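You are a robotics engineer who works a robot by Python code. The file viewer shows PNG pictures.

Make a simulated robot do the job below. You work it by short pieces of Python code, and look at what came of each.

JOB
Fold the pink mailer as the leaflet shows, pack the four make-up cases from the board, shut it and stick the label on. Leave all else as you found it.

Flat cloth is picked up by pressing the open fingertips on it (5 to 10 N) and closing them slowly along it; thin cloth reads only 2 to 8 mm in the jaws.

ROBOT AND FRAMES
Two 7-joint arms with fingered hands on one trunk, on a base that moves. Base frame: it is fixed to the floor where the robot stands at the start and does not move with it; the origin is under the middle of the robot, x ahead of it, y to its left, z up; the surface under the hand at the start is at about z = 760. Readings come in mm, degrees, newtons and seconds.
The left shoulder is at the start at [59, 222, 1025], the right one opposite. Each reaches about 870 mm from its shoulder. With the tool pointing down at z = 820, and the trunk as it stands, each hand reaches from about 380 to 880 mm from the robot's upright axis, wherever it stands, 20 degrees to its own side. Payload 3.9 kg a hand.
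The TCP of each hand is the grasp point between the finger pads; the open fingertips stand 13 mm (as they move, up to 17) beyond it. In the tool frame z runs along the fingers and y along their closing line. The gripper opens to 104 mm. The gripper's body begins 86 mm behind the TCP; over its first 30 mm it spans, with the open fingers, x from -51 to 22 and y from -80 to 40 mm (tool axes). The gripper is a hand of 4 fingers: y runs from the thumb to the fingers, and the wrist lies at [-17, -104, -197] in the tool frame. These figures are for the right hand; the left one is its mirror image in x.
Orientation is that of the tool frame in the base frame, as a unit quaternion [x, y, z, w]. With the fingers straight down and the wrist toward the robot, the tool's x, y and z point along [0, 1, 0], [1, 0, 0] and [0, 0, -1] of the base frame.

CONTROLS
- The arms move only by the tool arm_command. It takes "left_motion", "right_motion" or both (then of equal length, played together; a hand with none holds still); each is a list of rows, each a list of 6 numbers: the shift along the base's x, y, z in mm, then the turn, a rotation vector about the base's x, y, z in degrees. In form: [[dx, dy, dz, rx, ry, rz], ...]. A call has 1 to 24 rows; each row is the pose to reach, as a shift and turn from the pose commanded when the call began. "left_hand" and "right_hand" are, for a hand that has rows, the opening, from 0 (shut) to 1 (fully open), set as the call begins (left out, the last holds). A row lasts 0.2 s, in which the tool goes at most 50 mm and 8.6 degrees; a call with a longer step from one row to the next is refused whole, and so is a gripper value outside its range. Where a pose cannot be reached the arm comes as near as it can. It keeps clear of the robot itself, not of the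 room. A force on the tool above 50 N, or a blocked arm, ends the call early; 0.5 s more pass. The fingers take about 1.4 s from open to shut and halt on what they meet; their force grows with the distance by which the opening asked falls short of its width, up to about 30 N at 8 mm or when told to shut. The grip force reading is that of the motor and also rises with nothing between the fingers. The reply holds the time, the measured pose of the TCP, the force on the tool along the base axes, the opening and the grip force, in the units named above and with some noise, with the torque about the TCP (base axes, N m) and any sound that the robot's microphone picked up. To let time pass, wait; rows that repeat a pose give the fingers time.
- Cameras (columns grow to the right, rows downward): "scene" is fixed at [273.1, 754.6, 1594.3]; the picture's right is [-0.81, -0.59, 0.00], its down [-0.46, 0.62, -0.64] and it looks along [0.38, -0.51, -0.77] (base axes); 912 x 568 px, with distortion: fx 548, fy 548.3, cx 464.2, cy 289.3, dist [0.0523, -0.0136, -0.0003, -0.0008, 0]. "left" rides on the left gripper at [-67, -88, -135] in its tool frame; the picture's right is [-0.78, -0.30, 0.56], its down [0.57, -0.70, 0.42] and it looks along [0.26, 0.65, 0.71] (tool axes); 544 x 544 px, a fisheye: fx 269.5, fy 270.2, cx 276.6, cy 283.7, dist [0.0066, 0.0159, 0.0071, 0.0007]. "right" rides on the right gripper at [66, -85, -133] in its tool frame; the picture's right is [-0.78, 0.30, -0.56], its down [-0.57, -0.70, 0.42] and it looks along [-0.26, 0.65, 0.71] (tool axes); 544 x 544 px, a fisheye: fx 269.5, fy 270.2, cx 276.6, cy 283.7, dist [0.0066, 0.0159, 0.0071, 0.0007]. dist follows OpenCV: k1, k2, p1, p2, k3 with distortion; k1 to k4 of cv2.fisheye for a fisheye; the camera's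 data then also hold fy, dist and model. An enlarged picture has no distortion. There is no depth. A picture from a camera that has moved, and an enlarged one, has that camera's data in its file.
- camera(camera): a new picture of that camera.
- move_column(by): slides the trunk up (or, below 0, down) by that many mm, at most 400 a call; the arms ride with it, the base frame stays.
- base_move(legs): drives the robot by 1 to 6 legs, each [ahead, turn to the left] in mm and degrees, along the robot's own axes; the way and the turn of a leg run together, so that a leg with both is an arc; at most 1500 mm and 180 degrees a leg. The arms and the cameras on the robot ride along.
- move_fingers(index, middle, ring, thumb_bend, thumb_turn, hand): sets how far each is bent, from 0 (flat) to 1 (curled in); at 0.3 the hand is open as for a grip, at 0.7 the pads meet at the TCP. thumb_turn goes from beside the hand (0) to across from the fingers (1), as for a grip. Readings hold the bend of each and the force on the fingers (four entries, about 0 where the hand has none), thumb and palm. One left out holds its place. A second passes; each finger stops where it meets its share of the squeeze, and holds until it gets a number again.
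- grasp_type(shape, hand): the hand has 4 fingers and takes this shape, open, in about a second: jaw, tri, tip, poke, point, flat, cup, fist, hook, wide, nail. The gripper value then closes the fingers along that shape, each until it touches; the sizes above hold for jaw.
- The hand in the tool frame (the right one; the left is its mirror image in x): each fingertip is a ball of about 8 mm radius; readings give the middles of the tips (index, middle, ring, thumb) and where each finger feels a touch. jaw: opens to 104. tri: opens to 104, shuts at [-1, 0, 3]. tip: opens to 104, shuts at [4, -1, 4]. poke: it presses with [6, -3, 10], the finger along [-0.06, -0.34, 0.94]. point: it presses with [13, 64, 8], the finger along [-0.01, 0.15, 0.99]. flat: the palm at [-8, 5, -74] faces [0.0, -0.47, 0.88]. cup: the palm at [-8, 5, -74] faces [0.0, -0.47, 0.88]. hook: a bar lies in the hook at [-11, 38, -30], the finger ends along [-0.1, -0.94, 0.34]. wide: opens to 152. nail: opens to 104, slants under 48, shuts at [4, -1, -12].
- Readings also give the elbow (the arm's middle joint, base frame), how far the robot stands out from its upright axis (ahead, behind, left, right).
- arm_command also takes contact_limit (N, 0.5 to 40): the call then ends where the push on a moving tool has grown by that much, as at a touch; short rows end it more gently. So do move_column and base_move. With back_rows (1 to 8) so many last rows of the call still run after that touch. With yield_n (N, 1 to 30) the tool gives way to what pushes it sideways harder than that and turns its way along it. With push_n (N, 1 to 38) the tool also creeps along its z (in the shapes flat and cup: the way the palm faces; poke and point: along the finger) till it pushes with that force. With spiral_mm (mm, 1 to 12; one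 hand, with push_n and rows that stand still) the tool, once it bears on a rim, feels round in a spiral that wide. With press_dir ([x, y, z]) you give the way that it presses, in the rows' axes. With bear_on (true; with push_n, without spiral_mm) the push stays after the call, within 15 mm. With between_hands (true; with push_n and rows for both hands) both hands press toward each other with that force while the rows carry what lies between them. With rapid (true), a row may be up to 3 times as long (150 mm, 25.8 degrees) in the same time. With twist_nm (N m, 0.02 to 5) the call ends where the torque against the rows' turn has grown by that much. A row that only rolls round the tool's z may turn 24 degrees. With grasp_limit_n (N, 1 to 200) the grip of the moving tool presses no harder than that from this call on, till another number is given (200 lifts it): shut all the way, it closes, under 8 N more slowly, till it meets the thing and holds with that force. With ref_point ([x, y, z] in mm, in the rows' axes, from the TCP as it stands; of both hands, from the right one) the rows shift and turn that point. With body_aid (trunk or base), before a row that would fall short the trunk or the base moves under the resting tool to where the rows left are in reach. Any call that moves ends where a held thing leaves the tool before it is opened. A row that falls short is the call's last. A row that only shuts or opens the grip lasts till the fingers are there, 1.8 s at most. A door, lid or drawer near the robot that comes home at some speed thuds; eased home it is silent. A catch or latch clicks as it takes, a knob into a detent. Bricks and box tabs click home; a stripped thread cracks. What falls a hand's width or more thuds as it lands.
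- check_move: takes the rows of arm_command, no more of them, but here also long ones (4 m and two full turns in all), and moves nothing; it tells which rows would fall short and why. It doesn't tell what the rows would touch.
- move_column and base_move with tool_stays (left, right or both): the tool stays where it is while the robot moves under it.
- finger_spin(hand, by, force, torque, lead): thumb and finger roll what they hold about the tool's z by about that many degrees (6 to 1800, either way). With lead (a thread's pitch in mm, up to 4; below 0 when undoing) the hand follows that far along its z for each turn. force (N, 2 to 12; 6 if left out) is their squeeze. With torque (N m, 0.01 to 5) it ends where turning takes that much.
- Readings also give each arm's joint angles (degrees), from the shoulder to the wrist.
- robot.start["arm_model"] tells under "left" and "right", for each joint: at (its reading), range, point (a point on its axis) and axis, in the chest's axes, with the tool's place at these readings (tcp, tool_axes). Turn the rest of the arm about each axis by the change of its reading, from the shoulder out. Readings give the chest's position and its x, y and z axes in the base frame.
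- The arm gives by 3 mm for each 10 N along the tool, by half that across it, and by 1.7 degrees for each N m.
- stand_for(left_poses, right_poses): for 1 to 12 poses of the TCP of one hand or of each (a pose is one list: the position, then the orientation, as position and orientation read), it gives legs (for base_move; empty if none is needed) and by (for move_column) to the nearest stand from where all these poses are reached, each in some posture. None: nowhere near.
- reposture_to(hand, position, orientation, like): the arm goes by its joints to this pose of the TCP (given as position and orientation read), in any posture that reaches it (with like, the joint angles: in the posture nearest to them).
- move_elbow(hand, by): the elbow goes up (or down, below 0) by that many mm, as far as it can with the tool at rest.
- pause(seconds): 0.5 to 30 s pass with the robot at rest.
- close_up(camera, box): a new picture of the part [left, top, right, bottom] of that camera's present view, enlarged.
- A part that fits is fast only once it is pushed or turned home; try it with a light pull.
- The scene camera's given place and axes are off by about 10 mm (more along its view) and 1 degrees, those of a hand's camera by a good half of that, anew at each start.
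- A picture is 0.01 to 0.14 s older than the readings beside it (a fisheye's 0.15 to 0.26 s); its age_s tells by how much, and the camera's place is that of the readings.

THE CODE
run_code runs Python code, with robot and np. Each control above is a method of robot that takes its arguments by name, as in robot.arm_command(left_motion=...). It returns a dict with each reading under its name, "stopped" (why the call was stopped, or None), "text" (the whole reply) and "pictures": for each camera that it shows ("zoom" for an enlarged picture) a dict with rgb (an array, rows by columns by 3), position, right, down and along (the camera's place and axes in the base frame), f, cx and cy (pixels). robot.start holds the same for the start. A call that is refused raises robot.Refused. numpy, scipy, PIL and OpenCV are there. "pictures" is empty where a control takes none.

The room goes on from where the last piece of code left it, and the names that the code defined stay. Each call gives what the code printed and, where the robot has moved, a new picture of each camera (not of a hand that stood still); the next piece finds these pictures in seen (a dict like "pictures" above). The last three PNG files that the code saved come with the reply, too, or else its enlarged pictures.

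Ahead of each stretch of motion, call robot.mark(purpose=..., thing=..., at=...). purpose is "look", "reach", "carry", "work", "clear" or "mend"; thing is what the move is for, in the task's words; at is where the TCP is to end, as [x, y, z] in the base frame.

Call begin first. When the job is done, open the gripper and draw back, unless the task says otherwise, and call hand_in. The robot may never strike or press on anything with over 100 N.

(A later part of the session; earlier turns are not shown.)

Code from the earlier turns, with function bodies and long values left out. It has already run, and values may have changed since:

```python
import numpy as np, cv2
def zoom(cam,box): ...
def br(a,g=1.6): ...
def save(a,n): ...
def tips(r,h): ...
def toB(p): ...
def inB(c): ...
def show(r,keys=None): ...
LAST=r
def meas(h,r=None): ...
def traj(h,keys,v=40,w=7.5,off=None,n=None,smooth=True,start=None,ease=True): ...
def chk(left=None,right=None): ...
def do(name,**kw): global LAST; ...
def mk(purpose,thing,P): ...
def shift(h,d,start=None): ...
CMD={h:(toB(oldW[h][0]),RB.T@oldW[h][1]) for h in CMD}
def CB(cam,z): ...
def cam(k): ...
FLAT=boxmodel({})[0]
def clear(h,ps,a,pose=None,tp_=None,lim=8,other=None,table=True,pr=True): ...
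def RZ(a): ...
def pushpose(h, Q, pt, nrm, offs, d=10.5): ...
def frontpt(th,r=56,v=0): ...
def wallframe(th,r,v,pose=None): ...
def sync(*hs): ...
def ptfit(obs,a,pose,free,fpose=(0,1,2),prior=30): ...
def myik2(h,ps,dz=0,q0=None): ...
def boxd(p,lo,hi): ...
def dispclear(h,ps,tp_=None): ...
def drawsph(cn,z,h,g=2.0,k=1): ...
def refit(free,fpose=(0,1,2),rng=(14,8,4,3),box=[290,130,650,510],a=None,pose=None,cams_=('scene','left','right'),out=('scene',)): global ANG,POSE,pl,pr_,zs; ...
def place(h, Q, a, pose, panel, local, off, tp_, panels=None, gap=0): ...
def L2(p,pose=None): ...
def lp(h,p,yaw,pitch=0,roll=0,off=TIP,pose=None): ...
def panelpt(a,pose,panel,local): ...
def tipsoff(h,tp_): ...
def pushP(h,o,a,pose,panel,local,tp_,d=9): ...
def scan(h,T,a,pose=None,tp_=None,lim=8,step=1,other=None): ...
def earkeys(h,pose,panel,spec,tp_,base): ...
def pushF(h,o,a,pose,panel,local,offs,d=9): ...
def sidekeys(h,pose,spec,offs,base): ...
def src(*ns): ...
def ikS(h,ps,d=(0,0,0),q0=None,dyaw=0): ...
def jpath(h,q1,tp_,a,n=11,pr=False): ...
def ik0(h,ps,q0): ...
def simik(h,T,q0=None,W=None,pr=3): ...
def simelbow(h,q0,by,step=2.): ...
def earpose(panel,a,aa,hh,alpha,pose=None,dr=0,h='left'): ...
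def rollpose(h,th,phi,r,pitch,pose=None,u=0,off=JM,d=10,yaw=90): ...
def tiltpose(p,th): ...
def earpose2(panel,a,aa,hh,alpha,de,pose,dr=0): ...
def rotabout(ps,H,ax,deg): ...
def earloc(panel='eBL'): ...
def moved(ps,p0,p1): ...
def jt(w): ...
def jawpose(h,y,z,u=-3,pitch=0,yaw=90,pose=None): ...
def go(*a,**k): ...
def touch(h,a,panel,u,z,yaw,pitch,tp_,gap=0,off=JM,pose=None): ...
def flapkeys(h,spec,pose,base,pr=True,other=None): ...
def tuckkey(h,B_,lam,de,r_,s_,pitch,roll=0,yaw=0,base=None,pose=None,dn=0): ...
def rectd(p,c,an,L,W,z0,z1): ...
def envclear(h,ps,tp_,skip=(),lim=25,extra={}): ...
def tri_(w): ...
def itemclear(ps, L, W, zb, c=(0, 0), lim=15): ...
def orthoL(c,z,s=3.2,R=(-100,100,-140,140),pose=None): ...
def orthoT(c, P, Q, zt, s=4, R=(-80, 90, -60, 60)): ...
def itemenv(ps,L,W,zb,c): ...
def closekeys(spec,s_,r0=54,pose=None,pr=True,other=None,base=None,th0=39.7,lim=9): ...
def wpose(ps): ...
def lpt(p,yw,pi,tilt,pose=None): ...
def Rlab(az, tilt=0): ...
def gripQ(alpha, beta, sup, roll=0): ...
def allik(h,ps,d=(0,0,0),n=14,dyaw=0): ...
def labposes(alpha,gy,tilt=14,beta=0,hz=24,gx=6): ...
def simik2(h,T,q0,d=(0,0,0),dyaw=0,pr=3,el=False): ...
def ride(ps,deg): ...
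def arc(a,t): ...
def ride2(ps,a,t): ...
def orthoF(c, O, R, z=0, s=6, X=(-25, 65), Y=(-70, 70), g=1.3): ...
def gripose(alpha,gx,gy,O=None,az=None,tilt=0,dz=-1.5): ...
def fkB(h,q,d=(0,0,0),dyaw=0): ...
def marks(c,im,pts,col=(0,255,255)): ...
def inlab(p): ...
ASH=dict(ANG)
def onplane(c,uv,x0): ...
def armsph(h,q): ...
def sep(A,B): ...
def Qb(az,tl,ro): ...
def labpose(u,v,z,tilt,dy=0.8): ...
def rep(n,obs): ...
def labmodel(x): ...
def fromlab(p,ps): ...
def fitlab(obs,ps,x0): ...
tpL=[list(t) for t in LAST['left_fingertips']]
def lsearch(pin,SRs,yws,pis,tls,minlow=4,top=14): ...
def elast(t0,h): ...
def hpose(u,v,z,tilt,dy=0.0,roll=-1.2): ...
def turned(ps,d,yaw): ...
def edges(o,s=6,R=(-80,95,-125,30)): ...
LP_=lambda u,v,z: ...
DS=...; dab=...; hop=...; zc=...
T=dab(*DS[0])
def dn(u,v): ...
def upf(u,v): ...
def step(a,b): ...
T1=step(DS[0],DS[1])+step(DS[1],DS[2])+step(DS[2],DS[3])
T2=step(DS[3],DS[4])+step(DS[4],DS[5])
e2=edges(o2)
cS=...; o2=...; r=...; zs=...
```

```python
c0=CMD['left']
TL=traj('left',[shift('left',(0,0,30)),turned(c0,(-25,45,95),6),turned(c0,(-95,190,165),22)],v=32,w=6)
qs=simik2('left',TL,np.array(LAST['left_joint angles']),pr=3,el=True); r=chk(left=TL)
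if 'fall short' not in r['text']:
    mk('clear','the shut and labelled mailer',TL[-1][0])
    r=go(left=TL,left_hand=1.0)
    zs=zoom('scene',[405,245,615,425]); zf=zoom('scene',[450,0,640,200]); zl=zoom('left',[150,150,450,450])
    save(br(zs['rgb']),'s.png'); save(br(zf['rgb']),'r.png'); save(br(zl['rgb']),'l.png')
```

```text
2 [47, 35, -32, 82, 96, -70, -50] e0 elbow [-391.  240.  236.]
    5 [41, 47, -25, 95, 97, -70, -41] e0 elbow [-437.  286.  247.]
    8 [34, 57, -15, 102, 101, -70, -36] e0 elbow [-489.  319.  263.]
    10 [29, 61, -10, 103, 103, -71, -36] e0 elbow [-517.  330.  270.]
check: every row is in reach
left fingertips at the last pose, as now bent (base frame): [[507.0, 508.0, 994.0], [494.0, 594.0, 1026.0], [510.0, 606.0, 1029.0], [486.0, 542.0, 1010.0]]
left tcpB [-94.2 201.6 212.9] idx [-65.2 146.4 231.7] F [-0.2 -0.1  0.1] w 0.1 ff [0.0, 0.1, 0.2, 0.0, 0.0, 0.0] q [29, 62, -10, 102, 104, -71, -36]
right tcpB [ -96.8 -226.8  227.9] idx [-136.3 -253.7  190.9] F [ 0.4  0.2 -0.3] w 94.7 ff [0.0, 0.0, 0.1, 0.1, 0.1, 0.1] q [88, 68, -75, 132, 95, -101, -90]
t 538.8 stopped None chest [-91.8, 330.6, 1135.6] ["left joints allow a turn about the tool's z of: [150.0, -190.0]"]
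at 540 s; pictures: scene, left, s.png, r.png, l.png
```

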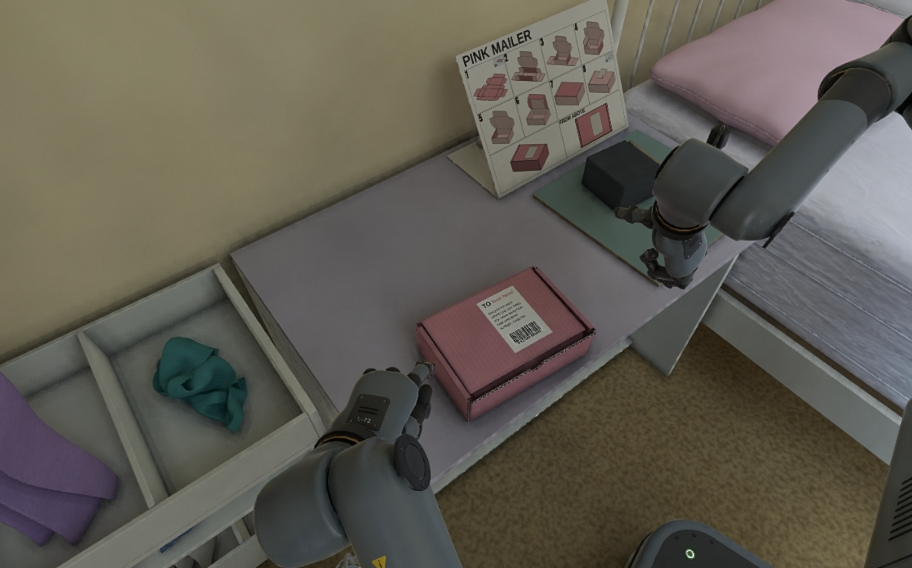

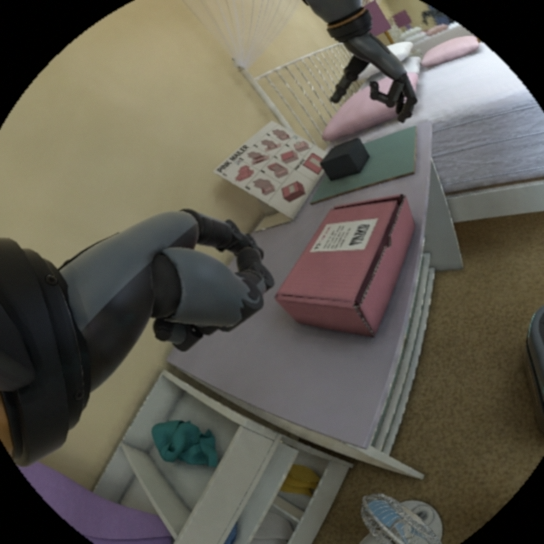

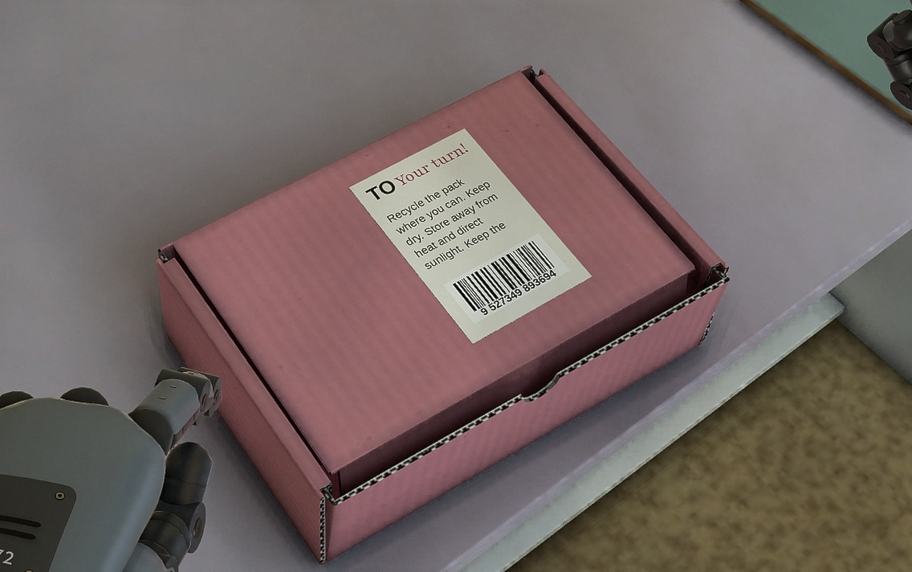

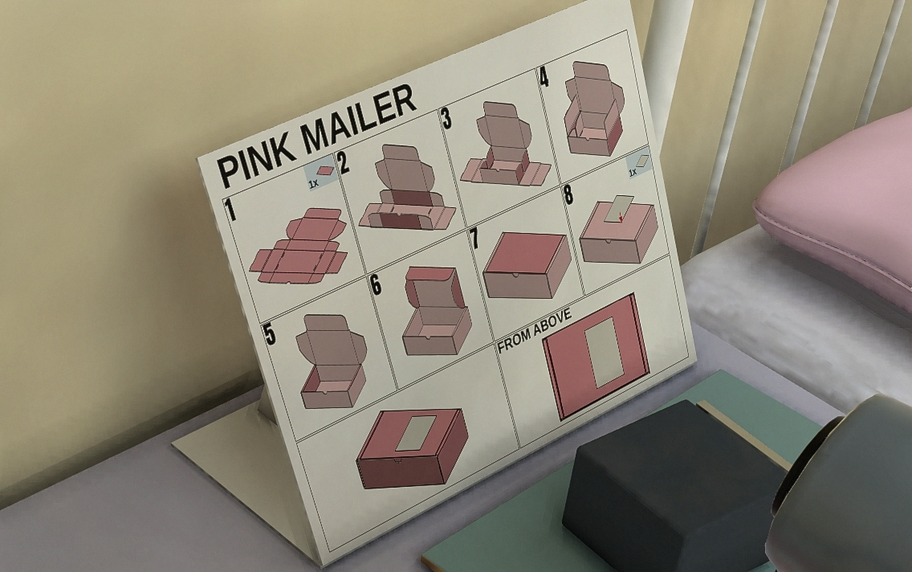

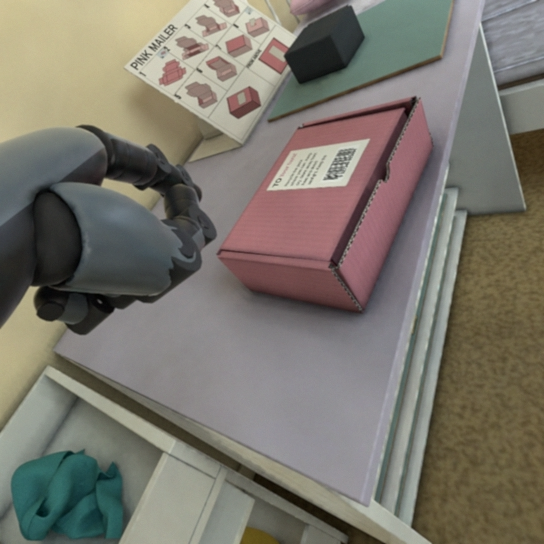

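```python
s0=robot.start['pictures']['scene']; s1=cam('scene')
a=cv2.GaussianBlur(s0['rgb'].astype(float),(0,0),1); b=cv2.GaussianBlur(s1['rgb'].astype(float),(0,0),1); b*=np.median(a.reshape(-1,3),0)/np.median(b.reshape(-1,3),0)
save(np.vstack([br(s0['rgb']),np.clip(np.abs(a-b)*6,0,255).astype(np.uint8)]),'s.png')
zl=zoom('left',[260,185,430,355]); cL=CB('left',zl); cS=CB('scene',zs)
save(br(zl['rgb']),'l.png')
o=orthoL(cS,72,s=3.2,R=(-100,100,-140,140)); save(o,'r.png')
print({k:np.round(v,1).tolist() for k,v in FLAT.items() if k in('base','floor','B','F','lid','T')}, list(FLAT))
```

```text
{'base': [[-80.0, -123.0, 0.0], [-80.0, 123.0, 0.0], [80.0, 123.0, 0.0], [80.0, -123.0, 0.0]], 'F': [[-80.0, -120.0, 0.0], [-153.0, -120.0, 0.0], [-153.0, 120.0, 0.0], [-80.0, 120.0, 0.0]], 'B': [[80.0, -120.0, 0.0], [153.5, -120.0, 0.0], [153.5, 120.0, 0.0], [80.0, 120.0, 0.0]], 'lid': [[153.5, -112.5, 0.0], [309.0, -112.5, 0.0], [309.0, 112.5, 0.0], [153.5, 112.5, 0.0]], 'T': [[309.0, -108.0, 0.0], [356.0, -108.0, 0.0], [370.0, -102.0, 0.0], [376.0, -88.0, 0.0], [376.0, 88.0, 0.0], [370.0, 102.0, 0.0], [356.0, 108.0, 0.0], [309.0, 108.0, 0.0]]} ['base', 'F', 'B', 'lid', 'T', 'slFL', 'slBL', 'eFL', 'eBL', 'dL', 'oL', 'mL', 'iL', 'slFR', 'slBR', 'eFR', 'eBR', 'dR', 'oR', 'mR', 'iR']
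at 543 s; pictures: s.png, l.png, r.png
```

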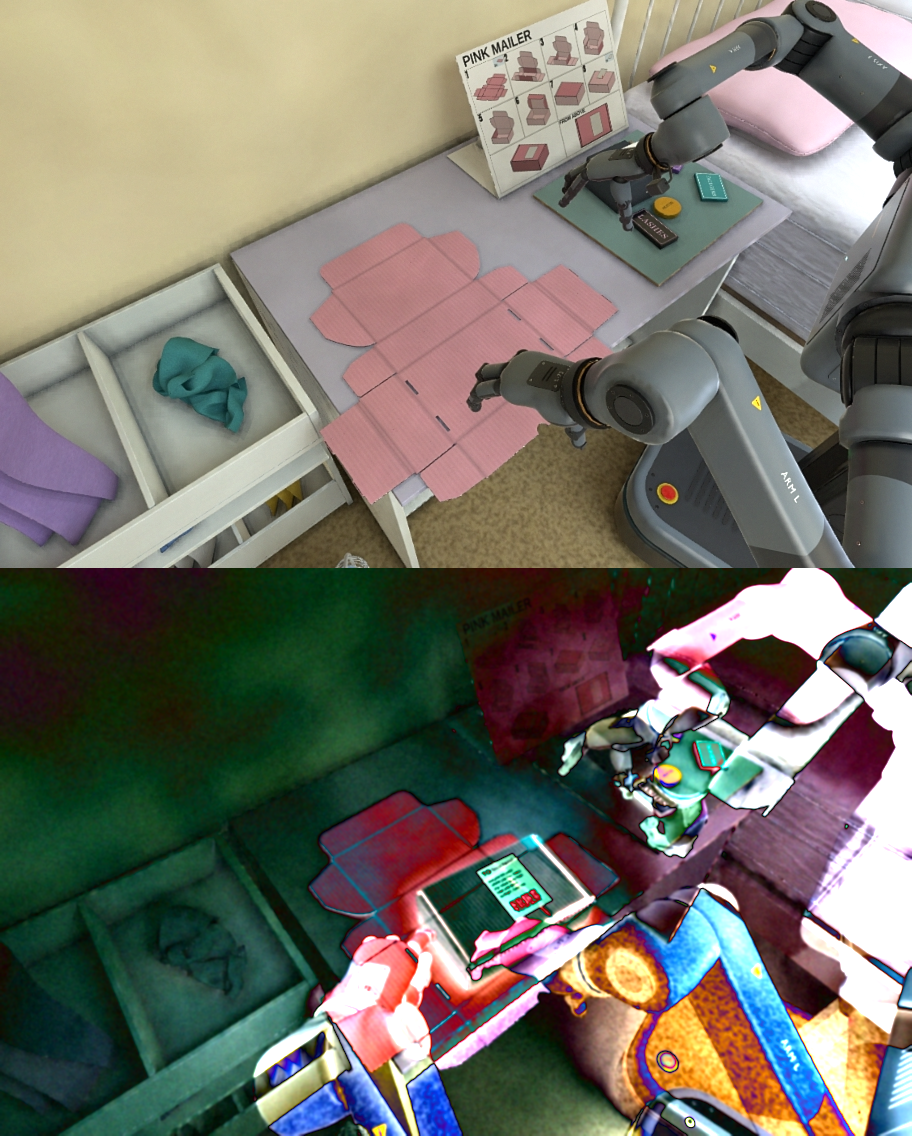

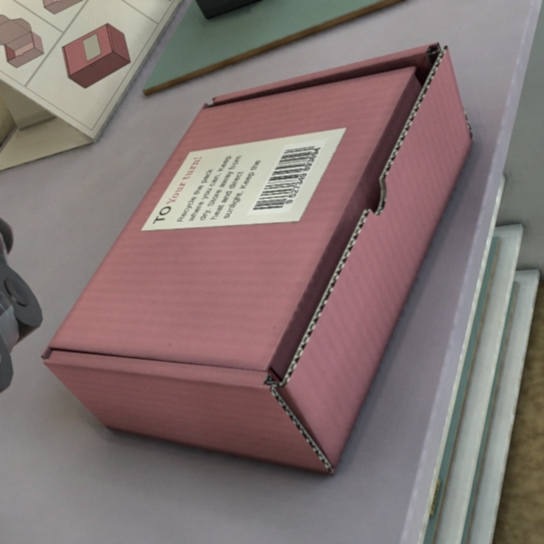

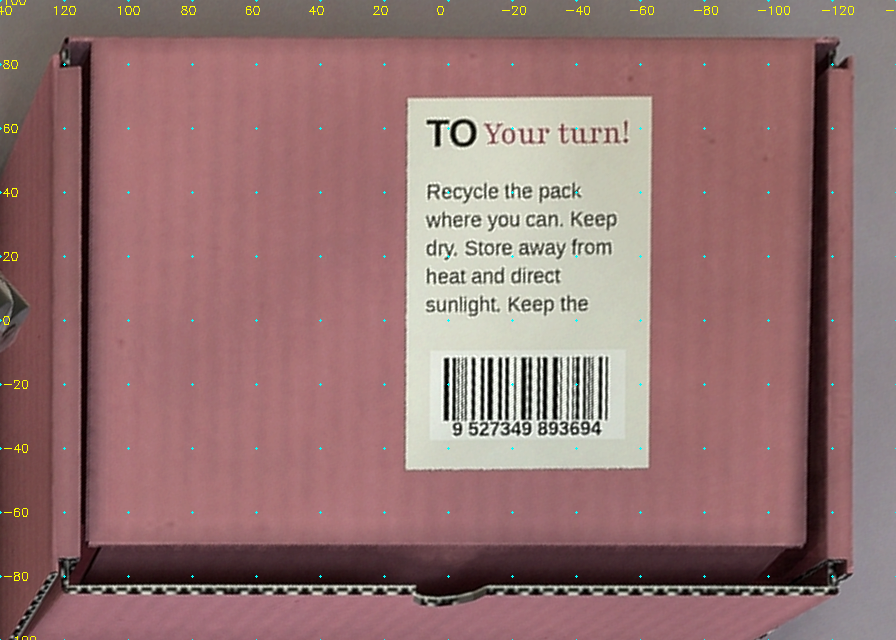

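```python
mk('clear','the shut and labelled mailer',meas('left')[0])
r=do('grasp_type',shape='jaw',hand='left'); show(r)
zs=zoom('scene',[405,245,615,425]); cS=CB('scene',zs); print(edges(orthoL(cS,73,s=6,R=(-80,95,-125,30))))
zr=zoom('right',[0,120,270,390])
save(br(zs['rgb']),'s.png'); save(br(zr['rgb']),'r.png')
```

```text
left tcpB [-94.1 201.8 212.6] idx [-66.7 151.2 225.8] F [-0.1  0.3  0.1] w 93.3 ff [0.0, 0.0, 0.0, 0.0, 0.1, 0.1] q [29, 62, -10, 102, 104, -71, -36]
right tcpB [ -96.9 -226.7  228. ] idx [-136.4 -253.6  191. ] F [-1.1  0.3 -0.3] w 94.7 ff [0.1, 0.0, 0.1, 0.0, 0.0, 0.0] q [88, 68, -75, 132, 95, -101, -90]
t 544.5 stopped None chest [-92.0, 330.7, 1135.6] []
{'labfar': np.float64(69.2), 'lidback': np.float64(87.9), 'labnear': np.float64(-46.8), 'lidfront': np.float64(-70.8), 'labright': np.float64(-62.2), 'labright2': np.float64(-62.9), 'lidright': np.float64(-112.4)}
at 546 s; pictures: scene, left, s.png, r.png
```

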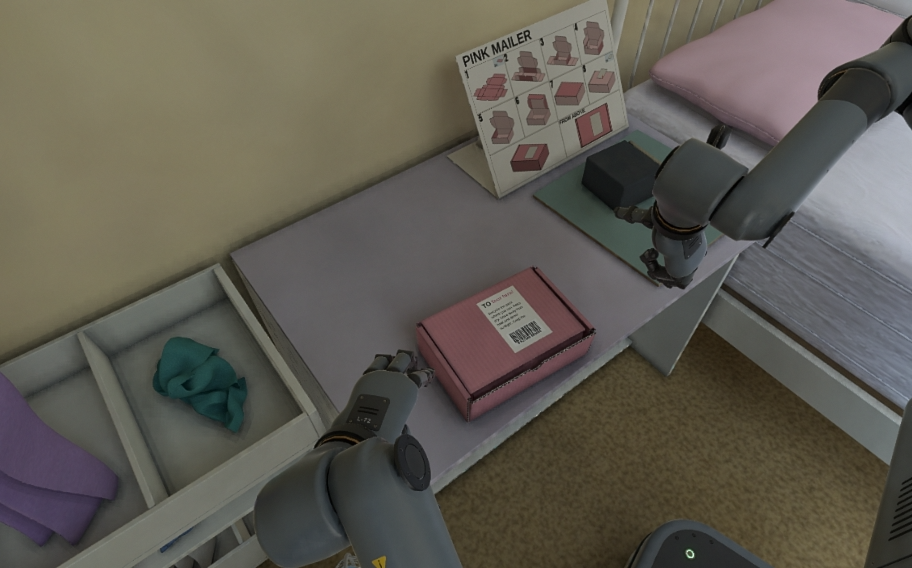

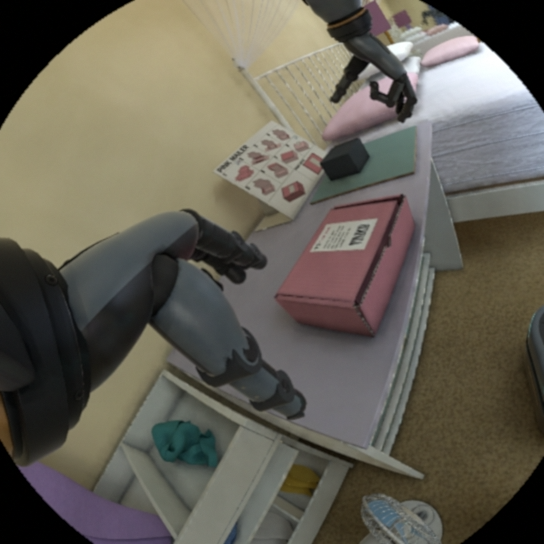

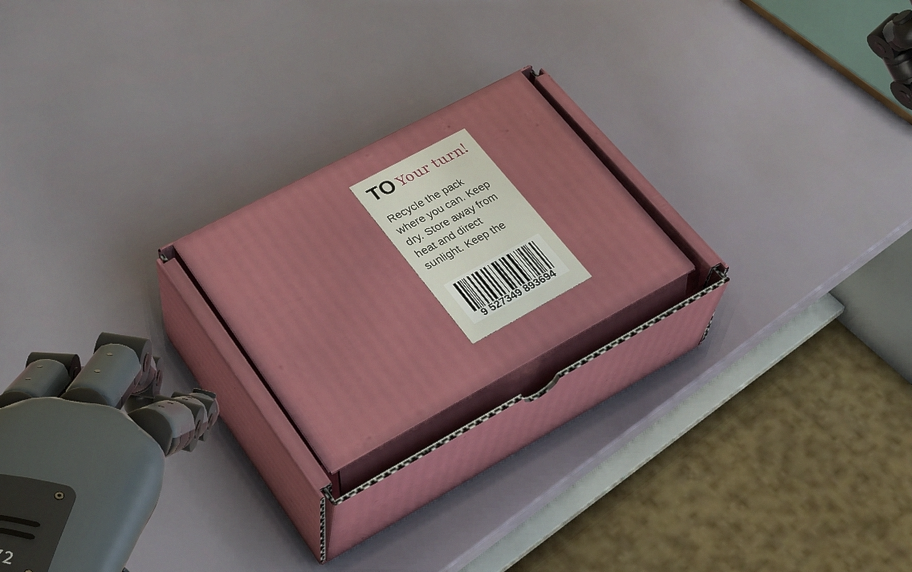

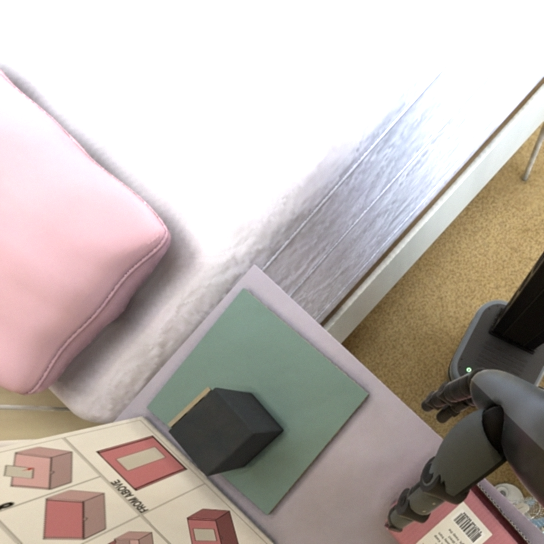

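Request:
hand_in()

```text
Handed in.
```

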